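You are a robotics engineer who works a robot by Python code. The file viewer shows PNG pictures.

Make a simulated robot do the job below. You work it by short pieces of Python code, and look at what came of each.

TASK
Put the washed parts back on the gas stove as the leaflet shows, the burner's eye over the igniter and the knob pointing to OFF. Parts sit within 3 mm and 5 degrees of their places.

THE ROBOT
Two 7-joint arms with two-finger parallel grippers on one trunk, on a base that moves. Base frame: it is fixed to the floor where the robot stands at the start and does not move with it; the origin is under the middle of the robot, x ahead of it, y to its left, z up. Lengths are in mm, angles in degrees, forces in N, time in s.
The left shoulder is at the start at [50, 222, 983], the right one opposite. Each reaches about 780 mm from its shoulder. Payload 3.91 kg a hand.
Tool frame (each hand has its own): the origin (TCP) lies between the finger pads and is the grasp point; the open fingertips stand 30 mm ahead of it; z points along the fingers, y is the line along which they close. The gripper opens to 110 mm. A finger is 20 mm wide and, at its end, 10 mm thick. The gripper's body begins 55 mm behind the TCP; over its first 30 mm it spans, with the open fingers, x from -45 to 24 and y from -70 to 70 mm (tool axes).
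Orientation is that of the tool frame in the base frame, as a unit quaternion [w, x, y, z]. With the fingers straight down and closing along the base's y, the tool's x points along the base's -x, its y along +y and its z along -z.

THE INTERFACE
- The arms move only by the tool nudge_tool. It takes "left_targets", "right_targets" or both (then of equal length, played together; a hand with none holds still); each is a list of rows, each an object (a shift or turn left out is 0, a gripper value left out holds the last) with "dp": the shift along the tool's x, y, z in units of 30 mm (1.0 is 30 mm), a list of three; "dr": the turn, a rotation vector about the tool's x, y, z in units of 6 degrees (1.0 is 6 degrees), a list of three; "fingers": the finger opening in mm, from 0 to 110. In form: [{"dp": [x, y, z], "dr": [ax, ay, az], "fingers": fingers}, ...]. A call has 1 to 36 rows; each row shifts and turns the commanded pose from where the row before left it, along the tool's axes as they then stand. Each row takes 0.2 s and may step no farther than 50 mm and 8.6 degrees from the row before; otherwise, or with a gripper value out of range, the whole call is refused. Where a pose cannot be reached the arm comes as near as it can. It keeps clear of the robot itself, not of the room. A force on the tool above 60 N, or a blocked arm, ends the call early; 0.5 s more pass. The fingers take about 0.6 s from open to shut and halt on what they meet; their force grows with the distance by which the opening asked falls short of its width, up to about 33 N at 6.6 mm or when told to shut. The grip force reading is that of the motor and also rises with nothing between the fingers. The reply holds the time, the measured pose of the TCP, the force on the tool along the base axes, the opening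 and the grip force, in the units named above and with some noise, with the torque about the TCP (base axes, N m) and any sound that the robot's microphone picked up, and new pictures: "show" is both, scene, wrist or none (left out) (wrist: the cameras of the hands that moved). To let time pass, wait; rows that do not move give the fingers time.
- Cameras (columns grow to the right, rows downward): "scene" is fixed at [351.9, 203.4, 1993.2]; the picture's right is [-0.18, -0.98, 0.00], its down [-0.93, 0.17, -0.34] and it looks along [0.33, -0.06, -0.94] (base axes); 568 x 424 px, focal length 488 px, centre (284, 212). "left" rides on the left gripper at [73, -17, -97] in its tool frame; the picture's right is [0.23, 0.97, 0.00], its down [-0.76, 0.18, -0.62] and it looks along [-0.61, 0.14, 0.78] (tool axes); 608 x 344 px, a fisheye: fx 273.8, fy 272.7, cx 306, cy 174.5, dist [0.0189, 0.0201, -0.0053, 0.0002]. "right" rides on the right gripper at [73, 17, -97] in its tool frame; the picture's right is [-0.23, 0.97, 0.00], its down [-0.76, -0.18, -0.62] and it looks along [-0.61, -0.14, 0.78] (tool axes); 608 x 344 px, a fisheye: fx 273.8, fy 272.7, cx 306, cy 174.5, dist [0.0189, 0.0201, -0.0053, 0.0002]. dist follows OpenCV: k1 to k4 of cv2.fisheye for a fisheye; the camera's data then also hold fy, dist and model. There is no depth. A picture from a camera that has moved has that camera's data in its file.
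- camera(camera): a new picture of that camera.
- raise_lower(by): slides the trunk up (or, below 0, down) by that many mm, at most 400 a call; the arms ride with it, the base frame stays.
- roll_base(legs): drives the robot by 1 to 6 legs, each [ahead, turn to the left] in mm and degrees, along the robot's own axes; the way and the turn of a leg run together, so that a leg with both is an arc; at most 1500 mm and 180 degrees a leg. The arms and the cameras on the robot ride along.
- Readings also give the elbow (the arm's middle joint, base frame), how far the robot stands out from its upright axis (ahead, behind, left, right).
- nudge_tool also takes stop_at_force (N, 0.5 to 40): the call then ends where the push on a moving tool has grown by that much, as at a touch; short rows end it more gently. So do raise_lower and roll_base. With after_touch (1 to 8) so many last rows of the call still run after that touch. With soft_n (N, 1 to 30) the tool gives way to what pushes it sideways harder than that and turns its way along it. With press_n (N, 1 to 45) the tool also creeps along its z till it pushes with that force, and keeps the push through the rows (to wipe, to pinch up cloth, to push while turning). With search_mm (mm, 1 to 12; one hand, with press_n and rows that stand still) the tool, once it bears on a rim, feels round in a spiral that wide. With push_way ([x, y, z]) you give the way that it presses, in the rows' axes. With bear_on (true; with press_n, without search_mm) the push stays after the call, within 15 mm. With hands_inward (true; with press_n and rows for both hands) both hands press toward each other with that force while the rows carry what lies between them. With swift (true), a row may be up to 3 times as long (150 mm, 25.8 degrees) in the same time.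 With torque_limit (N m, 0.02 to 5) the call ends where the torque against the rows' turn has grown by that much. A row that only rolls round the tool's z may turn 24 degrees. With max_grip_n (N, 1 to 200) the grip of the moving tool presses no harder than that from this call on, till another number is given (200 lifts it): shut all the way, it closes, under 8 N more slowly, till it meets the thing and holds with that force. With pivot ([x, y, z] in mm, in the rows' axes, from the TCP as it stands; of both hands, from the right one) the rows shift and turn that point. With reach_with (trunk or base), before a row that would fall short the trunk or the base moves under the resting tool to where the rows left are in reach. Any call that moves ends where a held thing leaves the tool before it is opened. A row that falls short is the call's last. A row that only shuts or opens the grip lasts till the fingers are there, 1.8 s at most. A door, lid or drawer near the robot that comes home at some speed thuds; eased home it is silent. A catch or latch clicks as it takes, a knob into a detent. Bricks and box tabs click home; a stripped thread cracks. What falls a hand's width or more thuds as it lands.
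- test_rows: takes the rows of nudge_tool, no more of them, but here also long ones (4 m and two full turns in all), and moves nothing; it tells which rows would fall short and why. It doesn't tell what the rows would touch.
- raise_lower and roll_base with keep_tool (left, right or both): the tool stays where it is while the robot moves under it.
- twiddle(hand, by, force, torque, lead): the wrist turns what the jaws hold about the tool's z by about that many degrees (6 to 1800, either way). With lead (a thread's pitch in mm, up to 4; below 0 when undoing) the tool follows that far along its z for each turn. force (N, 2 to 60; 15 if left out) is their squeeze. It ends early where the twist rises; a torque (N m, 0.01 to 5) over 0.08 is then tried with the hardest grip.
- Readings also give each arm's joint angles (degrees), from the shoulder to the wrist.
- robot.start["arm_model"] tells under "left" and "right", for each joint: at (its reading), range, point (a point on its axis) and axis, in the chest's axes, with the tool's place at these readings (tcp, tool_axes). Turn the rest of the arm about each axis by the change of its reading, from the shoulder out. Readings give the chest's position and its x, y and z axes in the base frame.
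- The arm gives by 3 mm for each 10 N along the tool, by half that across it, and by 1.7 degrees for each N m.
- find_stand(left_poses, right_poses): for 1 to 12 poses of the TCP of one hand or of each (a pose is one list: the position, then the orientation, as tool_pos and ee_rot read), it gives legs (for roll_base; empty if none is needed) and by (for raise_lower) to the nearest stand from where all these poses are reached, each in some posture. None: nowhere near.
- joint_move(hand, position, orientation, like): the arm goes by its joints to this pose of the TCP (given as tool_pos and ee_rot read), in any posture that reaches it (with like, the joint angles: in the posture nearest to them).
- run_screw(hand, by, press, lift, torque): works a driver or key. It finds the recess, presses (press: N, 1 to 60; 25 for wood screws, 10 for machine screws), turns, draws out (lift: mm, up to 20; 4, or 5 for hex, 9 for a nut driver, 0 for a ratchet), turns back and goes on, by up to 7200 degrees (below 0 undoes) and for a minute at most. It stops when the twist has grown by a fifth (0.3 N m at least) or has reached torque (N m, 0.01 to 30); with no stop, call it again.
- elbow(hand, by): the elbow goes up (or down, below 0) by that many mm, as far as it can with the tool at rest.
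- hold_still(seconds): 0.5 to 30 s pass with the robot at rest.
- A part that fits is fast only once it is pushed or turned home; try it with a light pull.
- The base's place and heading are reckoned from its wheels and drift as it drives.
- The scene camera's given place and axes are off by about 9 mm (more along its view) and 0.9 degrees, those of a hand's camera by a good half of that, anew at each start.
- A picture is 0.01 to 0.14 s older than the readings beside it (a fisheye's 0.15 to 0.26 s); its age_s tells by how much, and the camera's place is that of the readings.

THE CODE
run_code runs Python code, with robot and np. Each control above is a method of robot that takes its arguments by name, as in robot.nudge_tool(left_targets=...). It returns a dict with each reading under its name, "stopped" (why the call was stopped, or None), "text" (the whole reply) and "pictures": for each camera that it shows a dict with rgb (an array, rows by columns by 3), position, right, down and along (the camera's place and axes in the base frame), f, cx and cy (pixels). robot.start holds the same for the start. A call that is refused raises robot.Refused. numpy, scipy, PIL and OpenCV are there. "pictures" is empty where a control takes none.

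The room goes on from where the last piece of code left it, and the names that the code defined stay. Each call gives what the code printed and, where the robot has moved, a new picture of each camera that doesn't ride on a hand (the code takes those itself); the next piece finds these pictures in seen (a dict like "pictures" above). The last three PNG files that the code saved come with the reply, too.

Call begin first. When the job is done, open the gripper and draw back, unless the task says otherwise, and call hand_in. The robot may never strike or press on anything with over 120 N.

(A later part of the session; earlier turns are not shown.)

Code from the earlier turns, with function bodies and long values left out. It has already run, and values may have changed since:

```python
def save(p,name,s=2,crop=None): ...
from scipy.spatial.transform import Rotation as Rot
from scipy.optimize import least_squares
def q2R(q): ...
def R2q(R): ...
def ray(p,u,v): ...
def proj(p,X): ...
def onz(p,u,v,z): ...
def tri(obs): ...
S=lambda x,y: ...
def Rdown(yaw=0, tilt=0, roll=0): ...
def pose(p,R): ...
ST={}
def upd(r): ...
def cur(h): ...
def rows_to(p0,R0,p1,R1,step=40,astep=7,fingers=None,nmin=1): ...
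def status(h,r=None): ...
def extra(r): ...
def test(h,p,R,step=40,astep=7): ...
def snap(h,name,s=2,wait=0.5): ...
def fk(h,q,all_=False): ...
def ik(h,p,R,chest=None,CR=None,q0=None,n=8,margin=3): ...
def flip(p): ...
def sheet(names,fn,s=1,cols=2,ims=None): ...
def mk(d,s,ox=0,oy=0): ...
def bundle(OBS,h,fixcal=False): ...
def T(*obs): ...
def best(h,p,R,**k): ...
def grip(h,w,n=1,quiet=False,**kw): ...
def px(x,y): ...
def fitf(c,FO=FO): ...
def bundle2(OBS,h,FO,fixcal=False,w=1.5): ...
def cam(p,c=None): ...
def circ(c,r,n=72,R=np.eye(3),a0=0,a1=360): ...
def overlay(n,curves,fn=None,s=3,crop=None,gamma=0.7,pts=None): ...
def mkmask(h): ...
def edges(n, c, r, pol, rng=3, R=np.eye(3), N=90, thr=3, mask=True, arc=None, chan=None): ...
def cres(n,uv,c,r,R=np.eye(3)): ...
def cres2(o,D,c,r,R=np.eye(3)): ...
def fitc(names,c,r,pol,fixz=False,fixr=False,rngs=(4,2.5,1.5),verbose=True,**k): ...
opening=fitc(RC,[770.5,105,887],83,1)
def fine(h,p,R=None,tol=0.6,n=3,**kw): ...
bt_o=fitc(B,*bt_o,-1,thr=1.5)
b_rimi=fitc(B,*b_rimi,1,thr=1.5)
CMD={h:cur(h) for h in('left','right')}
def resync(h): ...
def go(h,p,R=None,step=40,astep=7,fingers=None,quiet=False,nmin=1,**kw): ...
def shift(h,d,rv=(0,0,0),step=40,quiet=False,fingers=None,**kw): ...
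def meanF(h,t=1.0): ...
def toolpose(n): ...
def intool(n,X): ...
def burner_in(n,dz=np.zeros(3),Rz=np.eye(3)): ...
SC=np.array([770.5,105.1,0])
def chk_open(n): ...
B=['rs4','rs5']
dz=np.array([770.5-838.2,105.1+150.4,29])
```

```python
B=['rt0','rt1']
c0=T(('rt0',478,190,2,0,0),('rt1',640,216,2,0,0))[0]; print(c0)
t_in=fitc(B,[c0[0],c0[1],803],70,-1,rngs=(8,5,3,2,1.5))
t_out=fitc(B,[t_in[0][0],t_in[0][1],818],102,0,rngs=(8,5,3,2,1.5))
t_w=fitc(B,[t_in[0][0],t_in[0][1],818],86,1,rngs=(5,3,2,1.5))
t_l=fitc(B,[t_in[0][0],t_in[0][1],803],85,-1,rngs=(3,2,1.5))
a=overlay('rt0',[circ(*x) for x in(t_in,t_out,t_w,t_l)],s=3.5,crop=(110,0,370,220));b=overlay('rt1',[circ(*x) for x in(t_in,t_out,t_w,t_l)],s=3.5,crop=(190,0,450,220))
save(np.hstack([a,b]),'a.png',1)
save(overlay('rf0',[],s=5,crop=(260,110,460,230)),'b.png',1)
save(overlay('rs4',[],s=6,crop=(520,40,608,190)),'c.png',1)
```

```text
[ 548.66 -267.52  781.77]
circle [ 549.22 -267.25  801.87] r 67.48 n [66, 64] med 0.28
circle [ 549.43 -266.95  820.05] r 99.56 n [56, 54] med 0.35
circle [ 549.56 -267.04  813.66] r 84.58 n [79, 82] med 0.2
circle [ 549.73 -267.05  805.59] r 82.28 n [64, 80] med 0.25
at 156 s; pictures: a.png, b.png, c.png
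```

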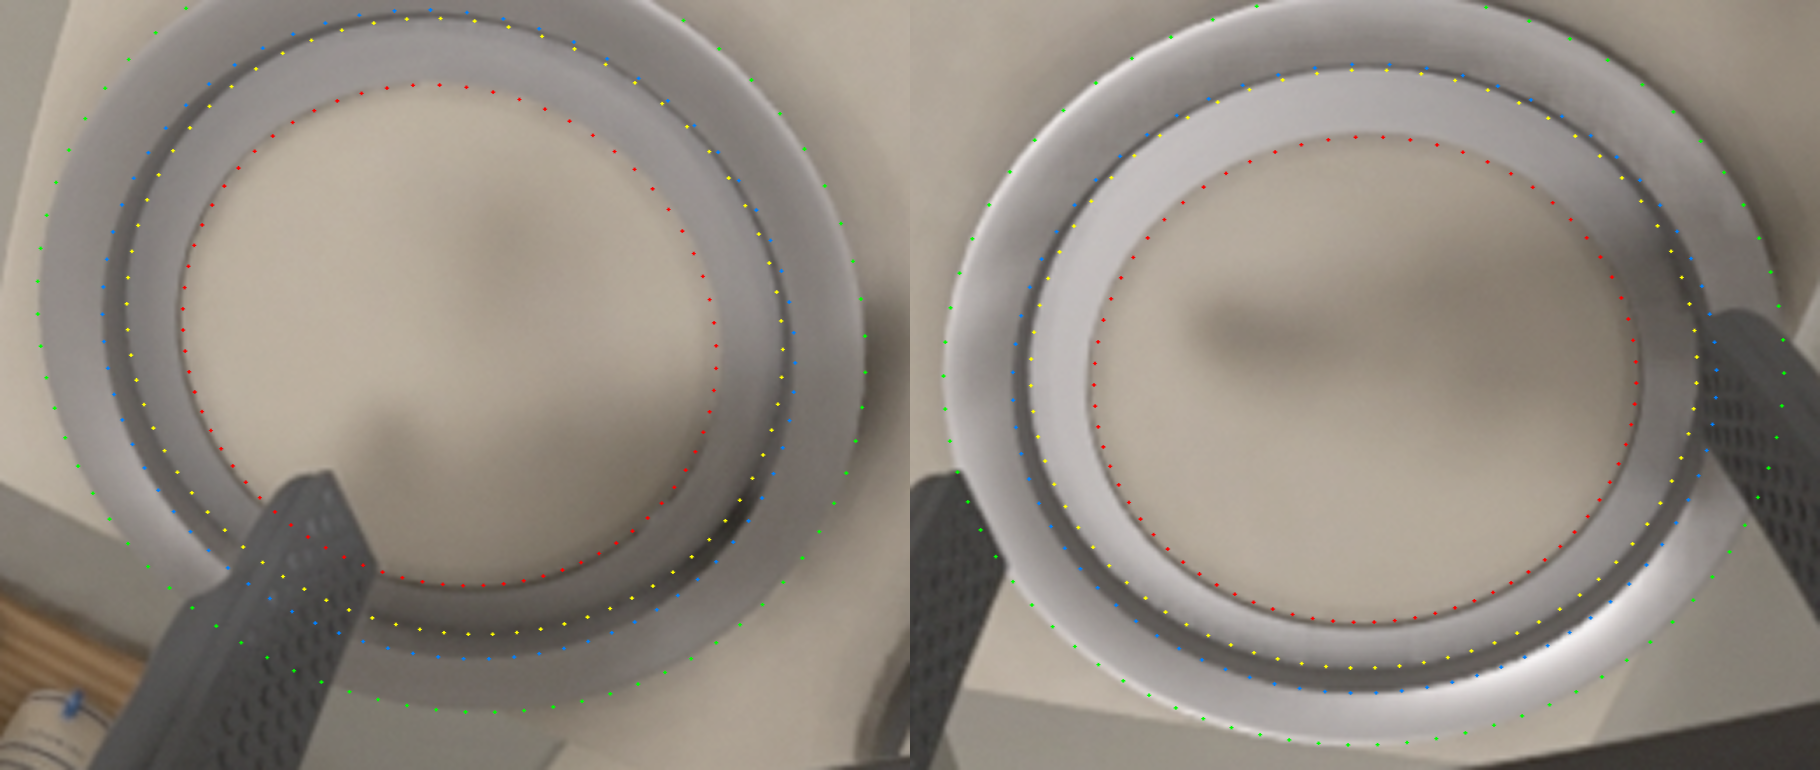

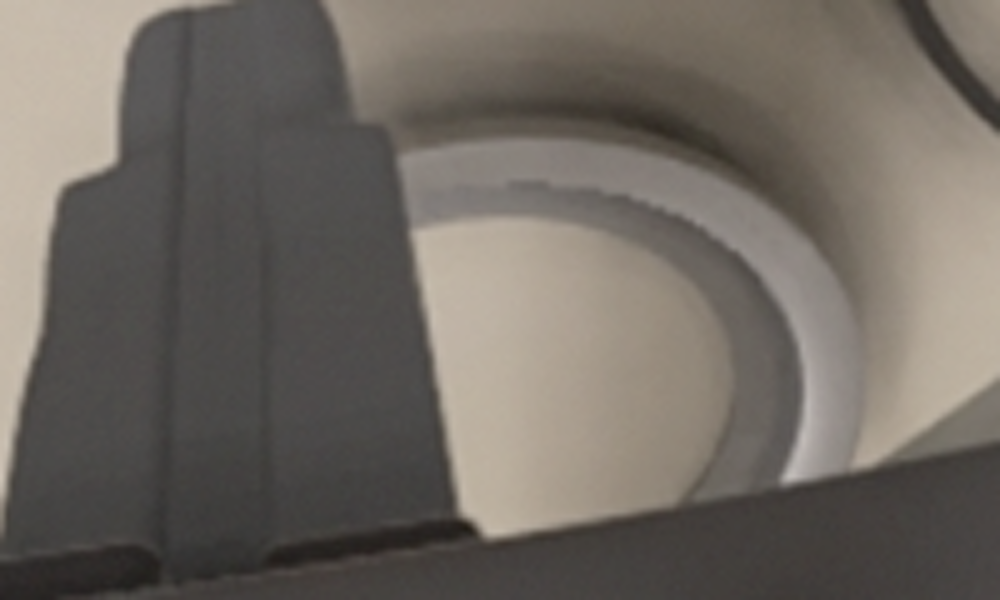

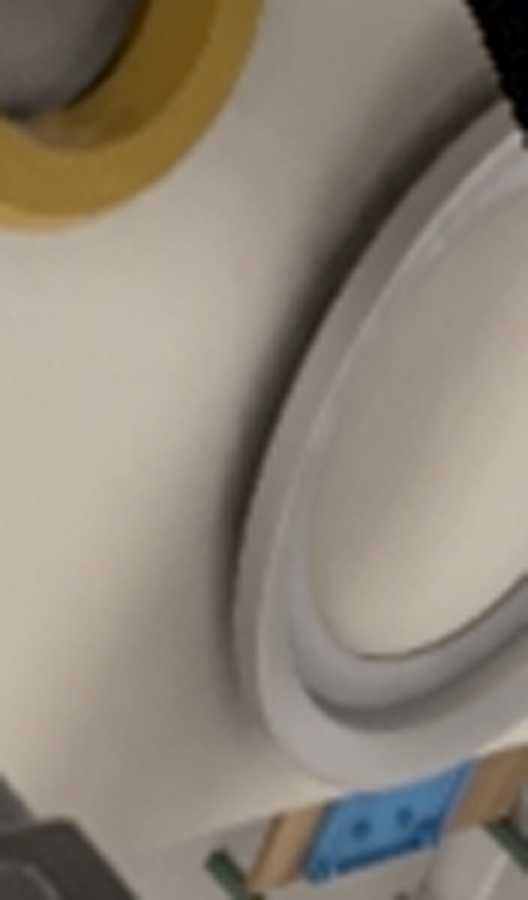

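```python
for p,R in [((640,-150,870),Rdown(-110,25,0)),((640,-150,870),Rdown(-90,35,0)),((700,-230,880),Rdown(-150,15,0))]:
    print(best('right',p,R,n=4))
TC=np.array([549.5,-267.05,0])
cs=[circ(TC+(0,0,820),100,180),circ(TC+(0,0,812),100,180),circ(TC+(0,0,801),86,180)]
save(np.hstack([overlay('rb3',cs,s=7,crop=(0,80,110,220)),overlay('rb3',[],s=7,crop=(0,80,110,220))]),'a.png',1)
```

```text
[(0.0, [138.0, -5.0, 129.0, 128.0, 20.0, 28.0, -105.0])]
[(0.0, [140.0, -7.0, 137.0, 135.0, -18.0, 13.0, -80.0])]
[(0.0, [13.0, 119.0, -39.0, 97.0, -67.0, 80.0, -17.0])]
at 156 s; pictures: a.png
```

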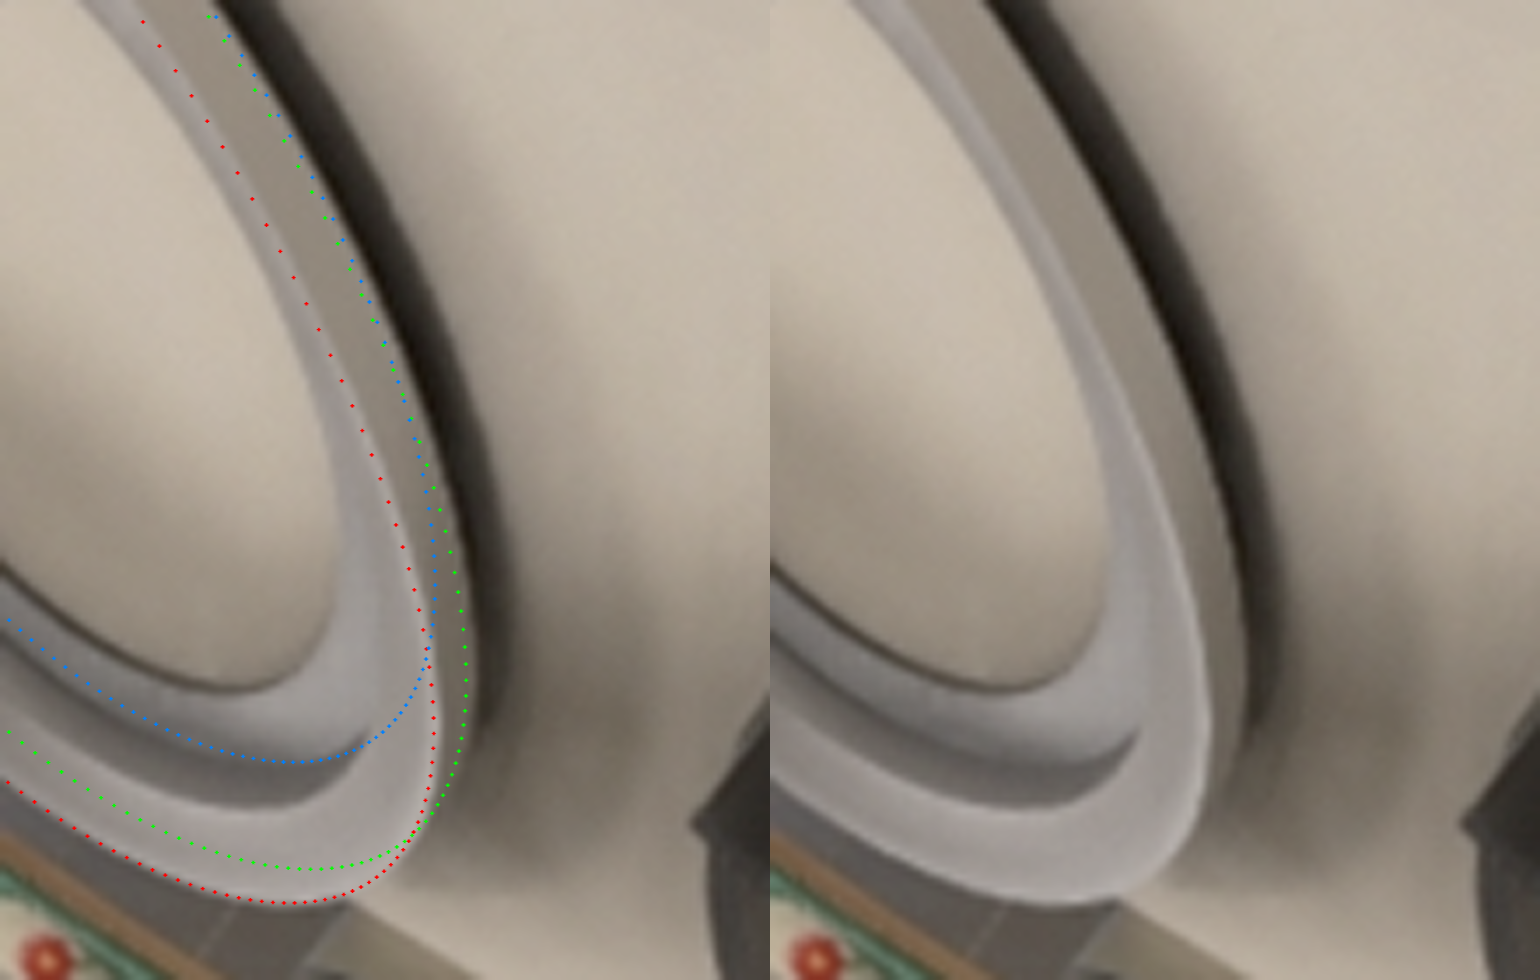

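```python
az=np.radians(30); G=TC+91.8*np.array([np.cos(az),np.sin(az),0]); Rg=Rdown(0,0,60)
go('right',G+(0,0,900),Rg,fingers=28)
go('right',G+(0,0,858),Rg,step=14); snap('right','rt2')
B=['rt0','rt1','rt2']
m=np.ones((344,608),np.uint8); m[95:,225:400]=0; m[200:]=0
for nm,cc,pol in(('in',t_in,-1),('w',t_w,1),('l',t_l,-1),('out',t_out,0)):
    c,r=fitc(['rt2'],*cc,pol,mask=m,fixz=True,rngs=(3,2,1.5)); print(nm,intool('rt2',c))
overlay('rt2',[circ(*x) for x in(t_in,t_out,t_w,t_l)],'rt2.png',s=2.5);
```

```text
right t 159.7 pos [ 628.6 -222.6  898.7] z [-0. -0. -1.] x [-0.5   0.86  0.  ] F [0.1, 0.3, 0.0] T [0.03, 0.0, -0.04] open 27.7 grip 0.1 q [79.5, 124.9, -73.8, 116.7, -81.3, 94.2, -103.3] 
right t 160.6 pos [ 629.2 -219.4  857.2] z [-0. -0. -1.] x [-0.5   0.87  0.  ] F [0.7, 0.0, 0.6] T [-0.01, -0.01, -0.01] open 27.7 grip 0.1 q [78.3, 124.9, -83.0, 118.2, -85.4, 84.7, -102.5] 
circle [ 550.84 -267.55  801.87] r 67.51 n [51] med 0.19
in [ -2.7  -91.72  56.84]
circle [ 550.73 -267.81  813.66] r 84.43 n [47] med 0.18
w [ -2.87 -92.    45.05]
circle [ 549.37 -266.53  805.59] r 80.38 n [40] med 0.2
l [ -1.09 -92.51  53.12]
circle [ 551.01 -267.46  820.05] r 99.11 n [32] med 0.2
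out [ -2.7  -91.6   38.66]
at 161 s; pictures: scene, rt2.png
```

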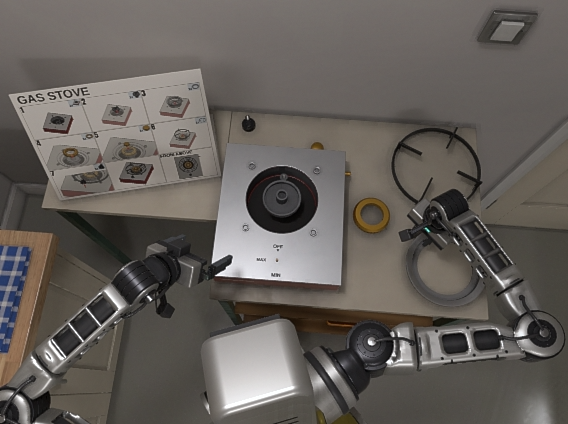

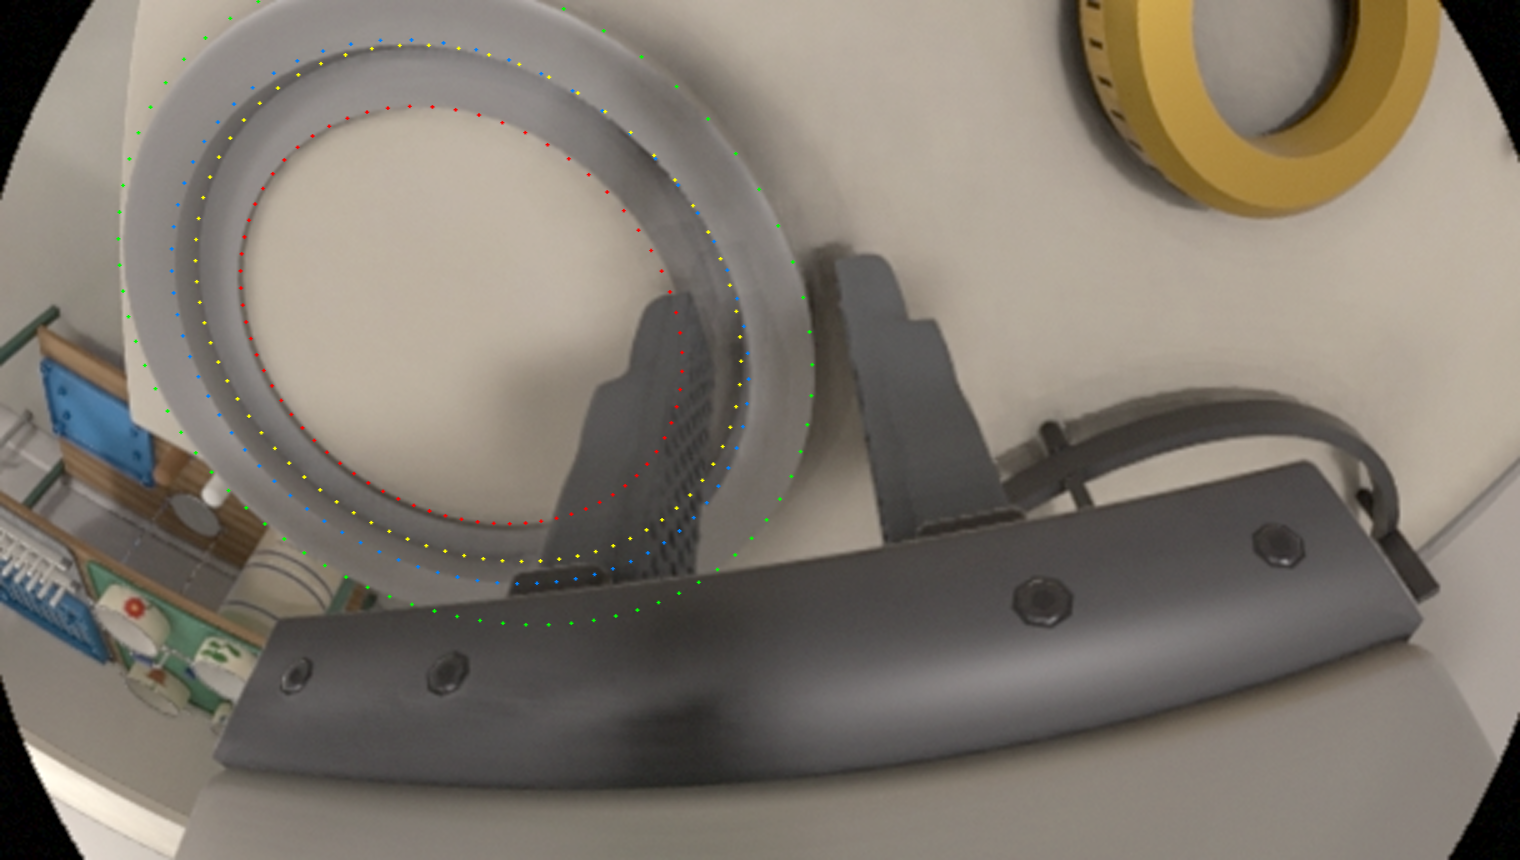

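```python
shift('right',CMD['right'][1]@np.array([-2.5,0,0]),quiet=True)
shift('right',(0,0,-14),step=5,stop_at_force=3)
r=shift('right',(0,0,-13),step=1.2,stop_at_force=2.5)
print(meanF('right')); snap('right','rt3')
```

```text
right t 162.7 pos [ 629.  -222.7  844.7] z [-0. -0. -1.] x [-0.5   0.87  0.  ] F [0.7, -0.1, 0.4] T [0.0, 0.0, 0.0] open 27.7 grip 0.0 q [77.8, 124.9, -85.5, 117.8, -86.5, 82.1, -103.1] 
right t 165.3 pos [ 630.2 -222.9  833.2] z [-0. -0. -1.] x [-0.5   0.87 -0.  ] F [1.8, 0.4, 1.9] T [0.0, 0.03, 0.01] open 27.7 grip 0.0 q [77.3, 124.3, -87.6, 117.4, -87.4, 79.8, -102.9] 
[ 0.65 -0.33  2.26]
at 167 s; pictures: scene, rt3.png
```

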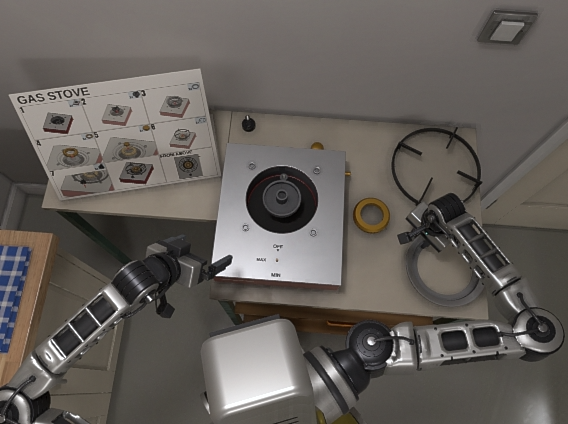

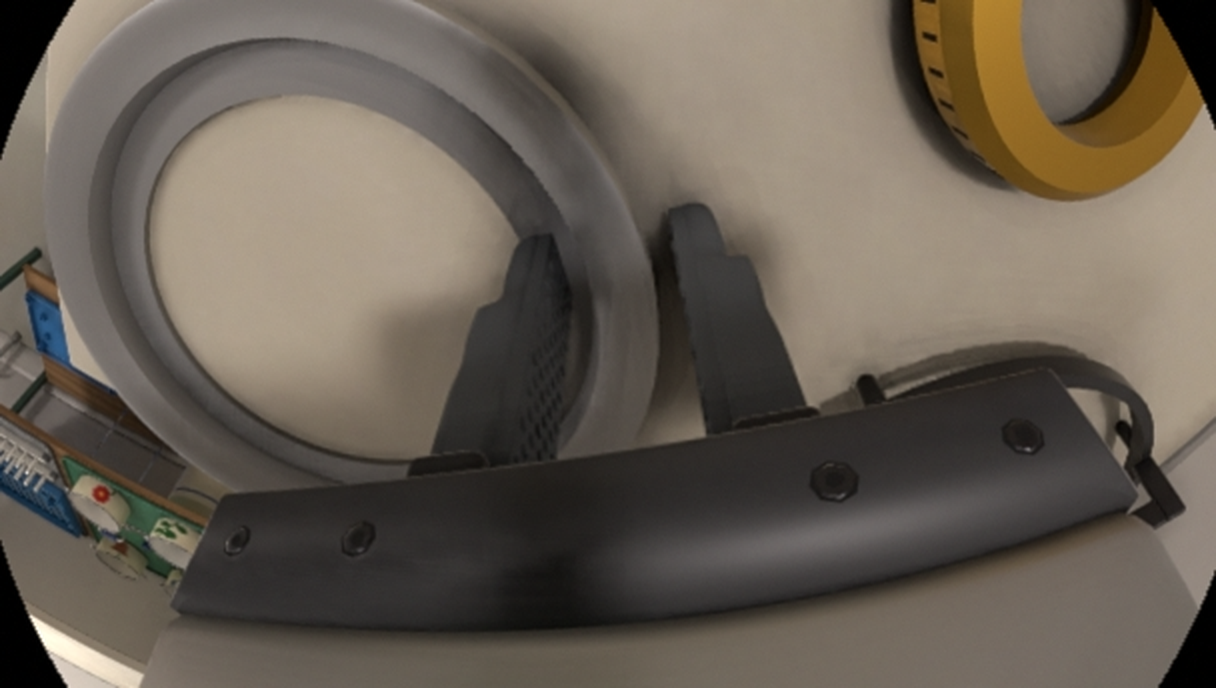

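```python
shift('right',(0,0,4.8),quiet=True); print(CMD['right'][0])
grip('right',21); grip('right',0,2,max_grip_n=30); snap('right','rt4',s=0)
def fitpose(n,circles,c,R,mask=True,rngs=(5,3,2,1.5),verbose=True,fixtilt=False):
    # circles: list of (dz, r, pol, thr); c,R: pose of the part's axis (world)
    p=cam(n); c=np.array(c,float)
    for rng in rngs:
        E=[]
        for dz,r,pol,thr in circles:
            uv=edges(n,c+R[:,2]*dz,r,pol,rng,R=R,thr=thr,mask=mask,N=120)
            if len(uv): E.append((dz,r,np.array([ray(p,*a)[1] for a in uv])))
        def un(x): return x[:3],(R if fixtilt else Rot.from_rotvec([x[3]/100,x[4]/100,0]).as_matrix()@R)
        def f(x):
            cc,RR=un(x); return np.concatenate([cres2(p['position'],D,cc+RR[:,2]*dz,r,RR) for dz,r,D in E])
        s=least_squares(f,np.r_[c,0,0],loss='soft_l1',f_scale=.4); c,R=un(s.x)
    t,Rt=toolpose(n)
    if verbose: print(n,'c',c,'axis',R[:,2].round(3).tolist(),'tilt',round(np.degrees(np.arccos(R[2,2])),2),'| tool c',Rt.T@(c-t),'axis',(Rt.T@R[:,2]).round(3).tolist(),'n',[len(e[2]) for e in E],'med',np.median(np.abs(s.fun)).round(2))
    return c,R
TRAY=[(0,67.5,-1,4),(11.8,84.5,1,2),(18.2,99.5,0,3)]
mt=np.ones((344,608),np.uint8); mt[100:,215:420]=0; mt[225:]=0
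tc,tR=fitpose('rt4',TRAY,t_in[0],np.eye(3),mask=mt)
shift('right',(0,0,20),step=4); print(meanF('right'),ST['right_ft_torque']); snap('right','rt5',s=0)
tc,tR=fitpose('rt5',TRAY,tc+(0,0,20),tR,mask=mt,rngs=(8,5,3,2,1.5))
overlay('rt5',[circ(tc+tR[:,2]*dz,r,R=tR) for dz,r,_,_ in TRAY],'a.png',s=2.5);
```

```text
[ 630.32 -222.7   835.52]
right t 167.9 pos [ 631.  -223.9  837. ] z [-0. -0. -1.] x [-0.5   0.87  0.  ] F [0.3, -0.7, -0.4] T [-0.03, -0.01, 0.02] open 20.8 grip 0.2 q [77.3, 124.5, -86.8, 117.6, -87.1, 80.4, -103.0] 
right t 168.7 pos [ 631.1 -224.   837. ] z [-0. -0. -1.] x [-0.5   0.87 -0.  ] F [0.3, 0.1, 1.3] T [-0.05, 0.08, 0.06] open 14.6 grip 32.6 q [77.2, 124.4, -86.7, 117.5, -87.1, 80.5, -103.0] 
rt4 c [ 551.25 -267.68  801.51] axis [0.006, 0.001, 1.0] tilt 0.33 | tool c [  0.53 -90.22  36.63] axis [-0.003, -0.001, -1.0] n [82, 66, 40] med 0.23
right t 170.5 pos [ 630.5 -223.4  855.9] z [ 0.  0. -1.] x [-0.5   0.87  0.  ] F [0.2, 0.9, 0.2] T [0.0, -0.03, 0.01] open 14.1 grip 32.8 q [79.5, 125.0, -84.4, 117.6, -86.1, 84.5, -103.3] 
[-0.04 -0.05 -0.92] [0.01, -0.01, 0.04]
rt5 c [ 546.01 -269.83  810.62] axis [0.024, 0.05, 0.998] tilt 3.17 | tool c [  1.12 -95.58  46.04] axis [0.031, 0.043, -0.999] n [20, 36, 17] med 0.46
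at 172 s; pictures: scene, a.png
```

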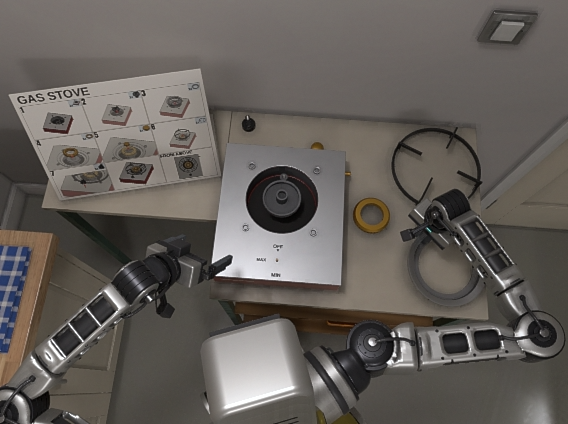

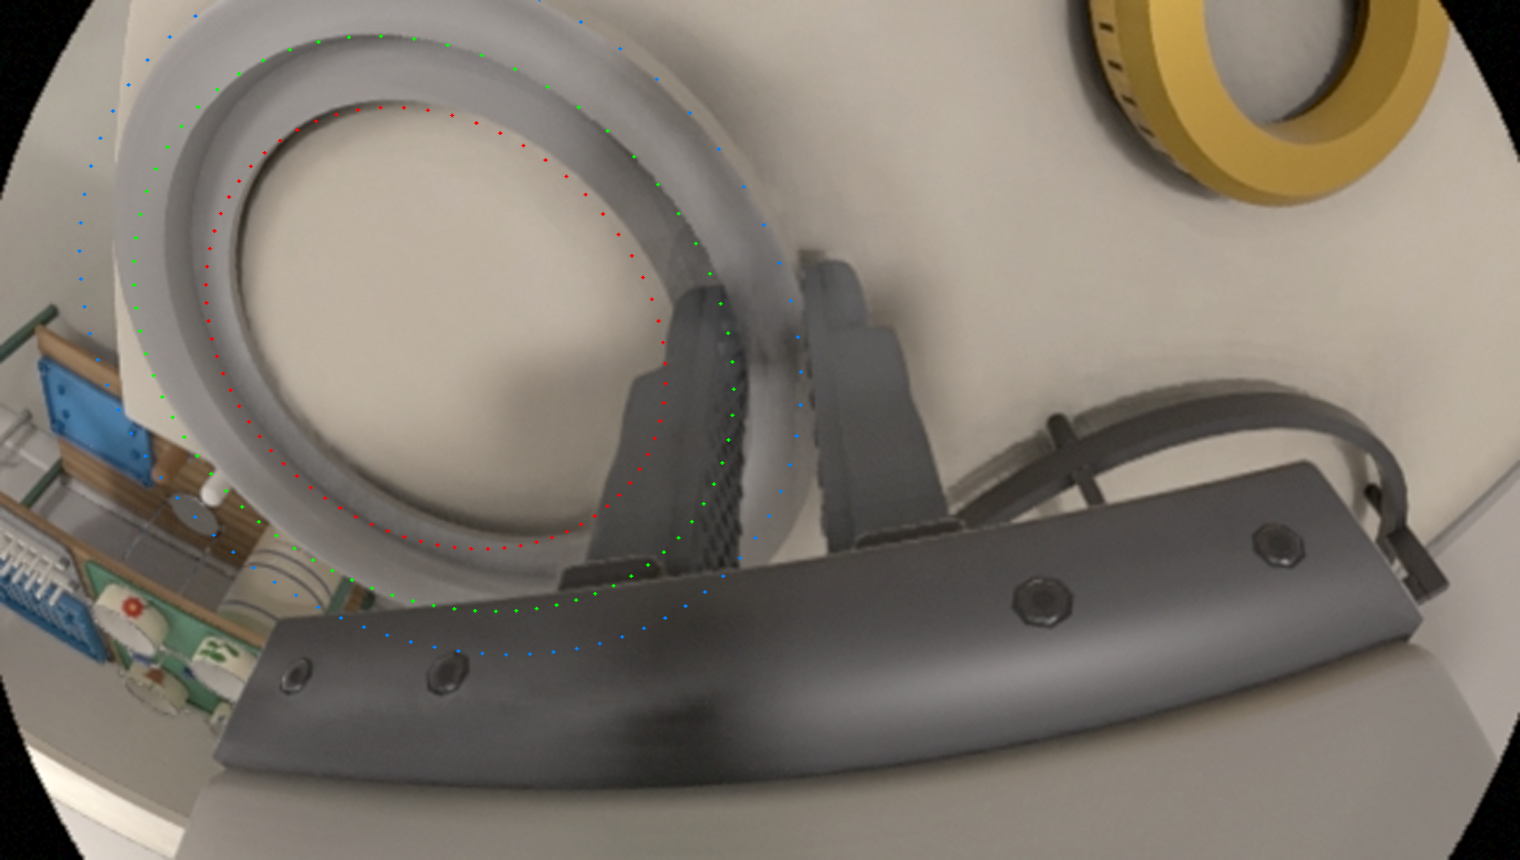

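```python
def guess(n,ctool,ang,piv=np.array([0,0,24.])):
    t,Rt=toolpose(n); Q=Rot.from_euler('x',ang,degrees=True).as_matrix()
    c=t+Rt@(piv+Q@(ctool-piv)); ax=Rt@Q@np.array([0,0,-1.])
    R=Rot.align_vectors([ax],[[0,0,1.]])[0].as_matrix(); return c,R
c4=np.array([0.5,-90.2,36.6])
for a in(-5,-7):
    tc,tR=fitpose('rt5',TRAY,*guess('rt5',c4,a),mask=mt)
overlay('rt5',[circ(tc+tR[:,2]*dz,r,R=tR) for dz,r,_,_ in TRAY],'a.png',s=2.5);
print(circ(tc,67.5,R=tR)[:,2].min())
```

```text
rt5 c [ 551.38 -266.97  808.71] axis [-0.086, -0.05, 0.995] tilt 5.7 | tool c [  0.92 -89.48  47.93] axis [-0.0, -0.102, -0.995] n [18, 71, 42] med 0.23
rt5 c [ 549.1  -267.63  804.03] axis [-0.052, -0.063, 0.997] tilt 4.67 | tool c [  1.48 -91.78  52.62] axis [-0.029, -0.079, -0.996] n [40, 62, 46] med 0.49
798.5404632923526
at 172 s; pictures: a.png
```

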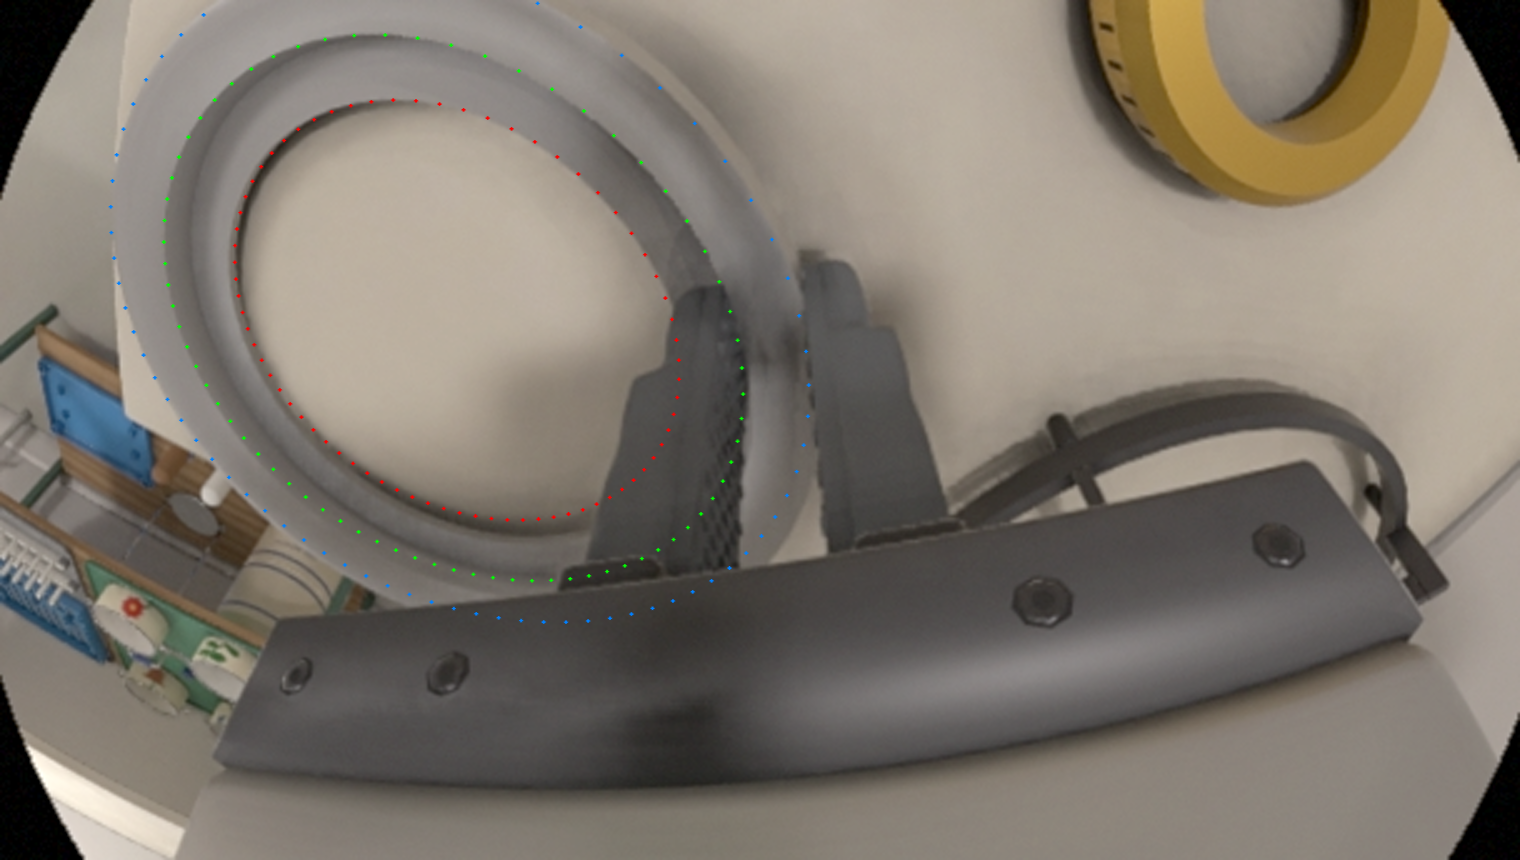

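```python
def trayfit(n,angs=(-3,-5,-6,-7,-8,-10,-12)):
    res=[]
    for a in angs:
        c,R=fitpose(n,TRAY,*guess(n,c4,a),mask=mt,verbose=False,rngs=(3,2,1.5))
        k=sum(len(edges(n,c+R[:,2]*dz,r,pol,0.8,R=R,thr=thr,mask=mt,N=120)) for dz,r,pol,thr in TRAY); res.append((k,a,c,R))
    k,a,c,R=max(res,key=lambda x:x[0]); return fitpose(n,TRAY,c,R,mask=mt,rngs=(1.5,))
trayfit('rt5')
shift('right',(0,0,12),step=3); print(meanF('right',2),ST['right_ft_torque']); snap('right','rt6',s=0)
tc,tR=trayfit('rt6'); print(circ(tc,67.5,R=tR)[:,2].min())
overlay('rt6',[circ(tc+tR[:,2]*dz,r,R=tR) for dz,r,_,_ in TRAY],'a.png',s=2.5);
```

```text
rt5 c [ 551.44 -266.95  808.83] axis [-0.086, -0.05, 0.995] tilt 5.71 | tool c [  0.9  -89.42  47.82] axis [-0.0, -0.102, -0.995] n [17, 73, 41] med 0.22
right t 173.3 pos [ 629.  -224.2  869.6] z [-0. -0. -1.] x [-0.5   0.87  0.  ] F [0.7, -0.6, -0.4] T [0.01, -0.02, -0.02] open 13.7 grip 32.8 q [79.2, 125.2, -81.7, 117.5, -84.8, 86.9, -103.4] 
[-0.3   0.14 -0.13] [-0.04, 0.06, 0.03]
rt6 c [ 552.   -266.02  815.74] axis [-0.153, -0.089, 0.984] tilt 10.21 | tool c [  0.8  -87.44  54.59] axis [-0.0, -0.181, -0.983] n [14, 79, 53] med 0.18
803.7836613031243
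at 176 s; pictures: scene, a.png
```

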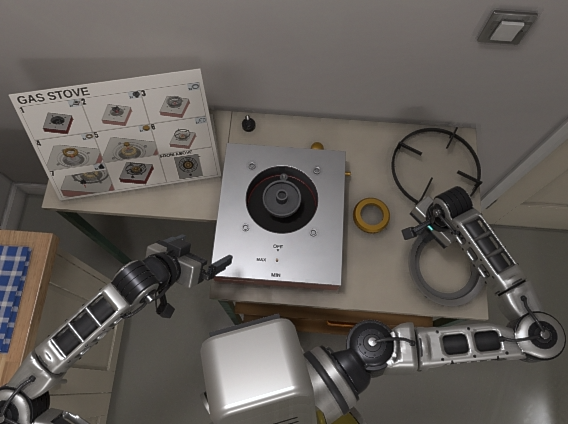

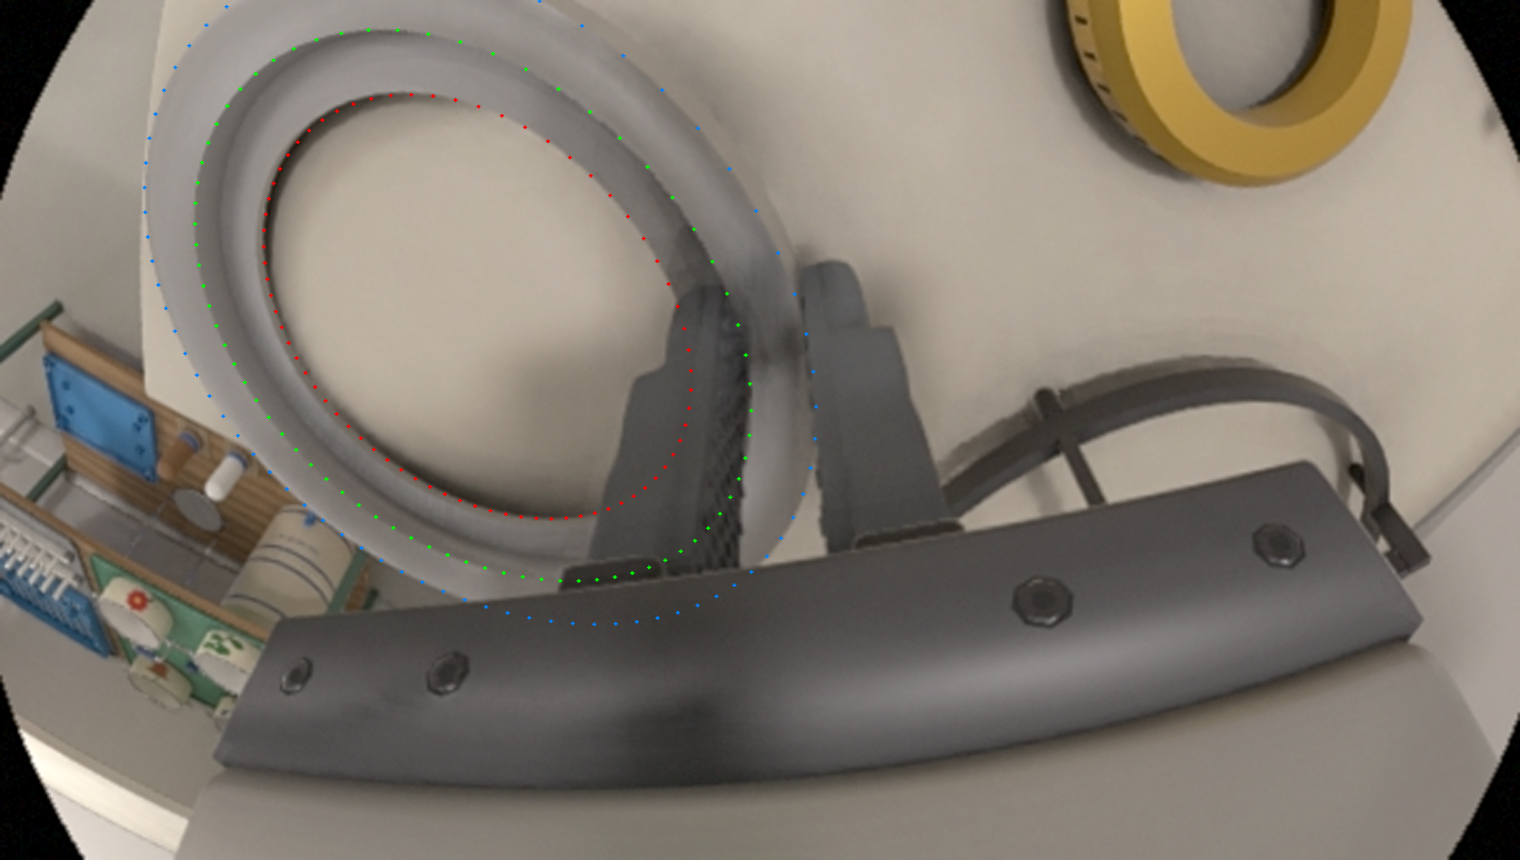

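```python
r=shift('right',(0,0,-29),step=2,stop_at_force=5); print(meanF('right',1),ST['right_ft_torque']); snap('right','rt7',s=0); trayfit('rt7',angs=(0,-1,-2,-3,-5))
grip('right',19); grip('right',26); snap('right','rt8',s=0); tc,tR=trayfit('rt8',angs=(0,-1,-2))
overlay('rt8',[circ(tc+tR[:,2]*dz,r,R=tR) for dz,r,_,_ in TRAY],'a.png',s=2.5);
save(np.hstack([overlay(n,[],s=6,crop=(250,60,370,230)) for n in('rt4','rt6')]),'b.png',1)
```

```text
right t 179.1 pos [ 629.8 -222.8  840.8] z [-0. -0. -1.] x [-0.5   0.87  0.  ] F [0.8, 0.1, 1.1] T [-0.14, 0.21, 0.02] open 14.7 grip 32.4 q [78.3, 124.7, -86.9, 117.6, -87.2, 81.3, -103.2] 
[0.84 0.27 0.76] [-0.17, 0.19, 0.01]
rt7 c [ 550.11 -266.87  802.95] axis [-0.013, -0.012, 1.0] tilt 1.0 | tool c [  0.58 -90.13  39.17] axis [-0.002, -0.02, -1.0] n [83, 65, 37] med 0.28
right t 181.2 pos [ 630.  -223.1  840.3] z [-0.01 -0.   -1.  ] x [-0.5   0.87  0.  ] F [-0.1, -0.3, -0.2] T [-0.03, 0.01, 0.01] open 19.3 grip 0.1 q [78.2, 124.6, -87.0, 117.5, -87.2, 81.2, -103.2] 
right t 181.8 pos [ 630.1 -223.1  840.4] z [-0. -0. -1.] x [-0.5   0.87 -0.  ] F [0.2, 0.5, 0.0] T [0.01, -0.01, 0.03] open 25.5 grip 0.1 q [78.2, 124.6, -87.0, 117.5, -87.2, 81.2, -103.2] 
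rt8 c [ 550.26 -266.67  801.37] axis [0.007, 0.001, 1.0] tilt 0.38 | tool c [  1.08 -90.09  40.37] axis [-0.002, 0.002, -1.0] n [84, 66, 39] med 0.21
at 182 s; pictures: scene, a.png, b.png
```

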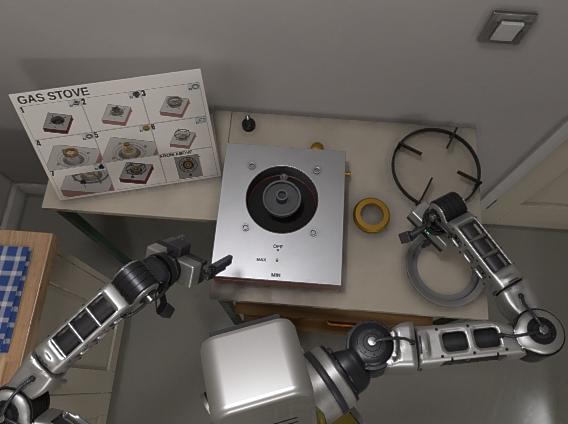

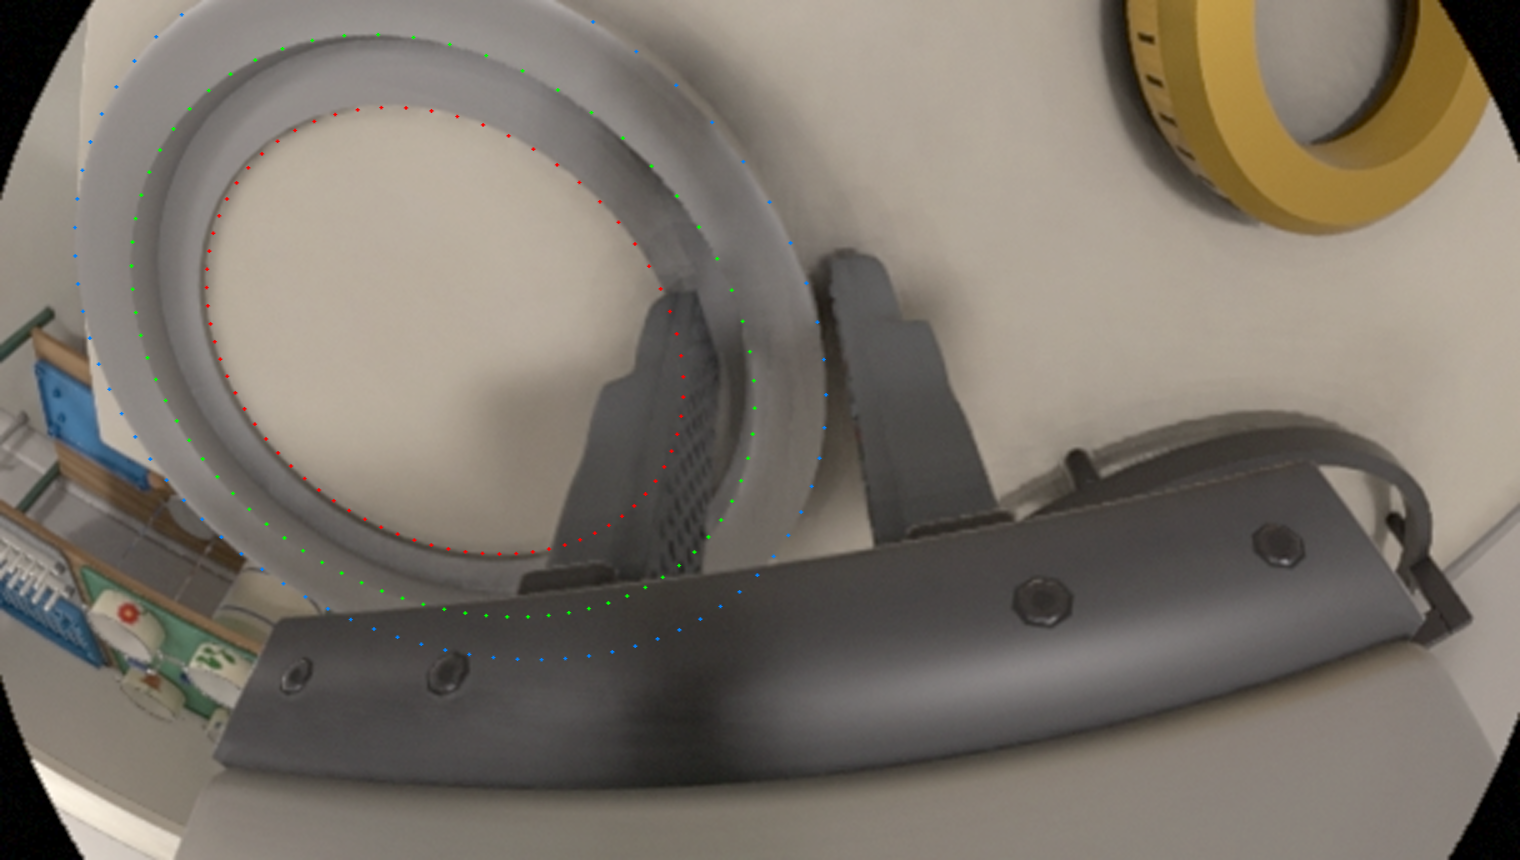

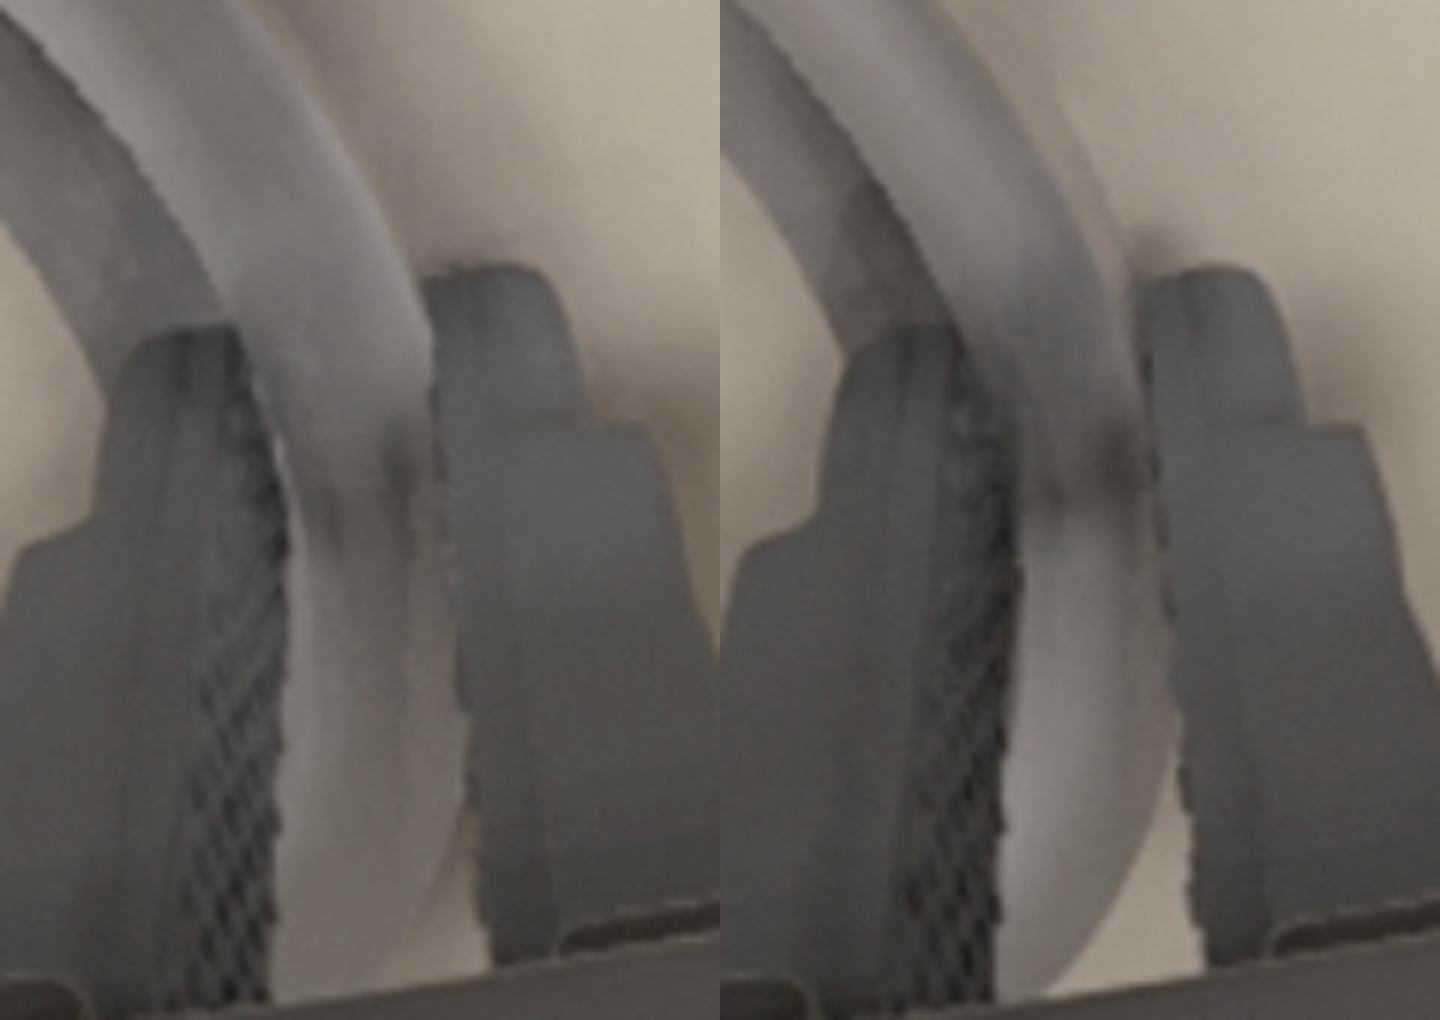

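```python
shift('right',(0,0,70),step=20)
NV=np.array([np.cos(np.radians(-14.5)),np.sin(np.radians(-14.5)),0]); LV=np.array([-NV[1],NV[0],0])
def Rz(a): return Rot.from_euler('z',a,degrees=True).as_matrix()
Q0={'left':[110,30,-95,90,-70,95,-110],'right':[110,50,-95,90,-70,95,-110]}
def reach(h,p,R,B,hd,cz=1040):
    e,q=ik(h,p,R,chest=np.array([B[0],B[1],cz]),CR=Rz(hd),q0=Q0[h],n=1)[0]; return e,q
TC=np.array([550.3,-266.8,0])
print('n,l tray',TC@NV,TC@LV,'stove',SC@NV,SC@LV,'base',np.r_[ST['robot x, y, heading'][:2],0]@NV,np.r_[ST['robot x, y, heading'][:2],0]@LV)
for n,l,hd,u0,u1 in [(235,90,-14.5,-14.5,-14.5),(235,60,-14.5,-30,0),(235,100,-14.5,-40,10),(220,120,-22,-40,0)]:
    B=n*NV+l*LV; print(n,l,hd)
    for nm,c,z,u in(('pick',TC,838,u0),('pickup',TC,960,u0),('over',SC,960,u1),('place',SC,912,u1)):
        for h,s in(('left',1),('right',-1)):
            e,q=reach(h,c+Rz(u)@np.array([0,s*91,z]),Rdown(u),B,hd); print('  ',nm,h,round(e,1),q.round(0))
```

```text
right t 183.6 pos [ 631.3 -224.7  909.8] z [-0. -0. -1.] x [-0.5   0.87 -0.  ] F [-0.2, 0.3, -0.6] T [-0.01, 0.0, 0.03] open 25.5 grip 0.0 q [79.3, 124.7, -73.2, 116.0, -81.1, 94.6, -103.5] 
n,l tray 599.5730315817976 -120.51767422172004 stove 719.6428184852102 294.67011012768626 base 191.98758974725897 246.9353263165037
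235 90 -14.5
   pick left 0.0 [ 97.  -7. -99.  83. -82.  81. -91.]
   pick right 0.0 [  90.   73.  -92.  121.  -91.   88. -132.]
   pickup left 0.0 [115.  -7. -97.  79. -64.  86. -96.]
   pickup right 0.0 [ 116.   70.  -98.  116.  -75.  101. -133.]
   over left 0.0 [ 113.   51. -103.   86.  -76.   96. -146.]
   over right 0.0 [ 107.  -16.  -97.   43.  -70.   94. -122.]
   place left 0.0 [ 106.   53. -101.   89.  -80.   92. -144.]
   place right 0.0 [ 101.  -14.  -97.   47.  -75.   91. -119.]
235 60 -14.5
   pick left 0.0 [  97.   -3. -100.   84.  -82.   81. -110.]
   pick right 0.0 [  91.   71.  -94.  128.  -92.   88. -108.]
   pickup left 0.0 [ 114.   -3.  -97.   80.  -65.   87. -115.]
   pickup right 0.0 [ 118.   68.  -98.  123.  -72.   99. -109.]
   over left 0.0 [ 115.   57. -104.   91.  -77.   97. -132.]
   over right 20.8 [ 104.  -20.  -90.   35.  -79.   94. -138.]
   place left 0.0 [ 107.   59. -101.   94.  -81.   93. -131.]
   place right 16.8 [  98.  -20.  -90.   37.  -84.   91. -138.]
235 100 -14.5
   pick left 0.0 [  94.  -12.  -98.   69.  -83.   84. -125.]
   pick right 0.0 [  84.   79.  -86.  129.  -92.   89. -104.]
   pickup left 0.0 [ 111.  -13.  -96.   64.  -67.   90. -129.]
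   pickup right 0.0 [ 116.   76.  -95.  125.  -73.  103. -104.]
   over left 0.0 [ 116.   55. -104.   98.  -74.   95. -114.]
   over right 9.0 [ 103.  -20.  -90.   29.  -80.   97. -155.]
   place left 0.0 [ 108.   57. -102.  100.  -80.   91. -112.]
   place right 4.6 [  98.  -20.  -90.   30.  -84.   94. -154.]
220 120 -22
   pick left 0.0 [  94.   -6.  -99.   69.  -83.   83. -123.]
   pick right 0.0 [  93.   67.  -96.  118.  -91.   87. -110.]
   pickup left 0.0 [ 111.   -7.  -97.   65.  -67.   90. -127.]
   pickup right 0.0 [ 118.   64. -101.  114.  -73.   98. -112.]
   over left 0.0 [ 116.   61. -103.   98.  -77.   98. -122.]
   over right 24.8 [ 104.  -20.  -90.   36.  -79.   93. -145.]
   place left 0.0 [ 107.   63. -100.  100.  -82.   94. -121.]
   place right 20.8 [  98.  -20.  -90.   38.  -84.   90. -144.]
at 184 s; pictures: scene
```

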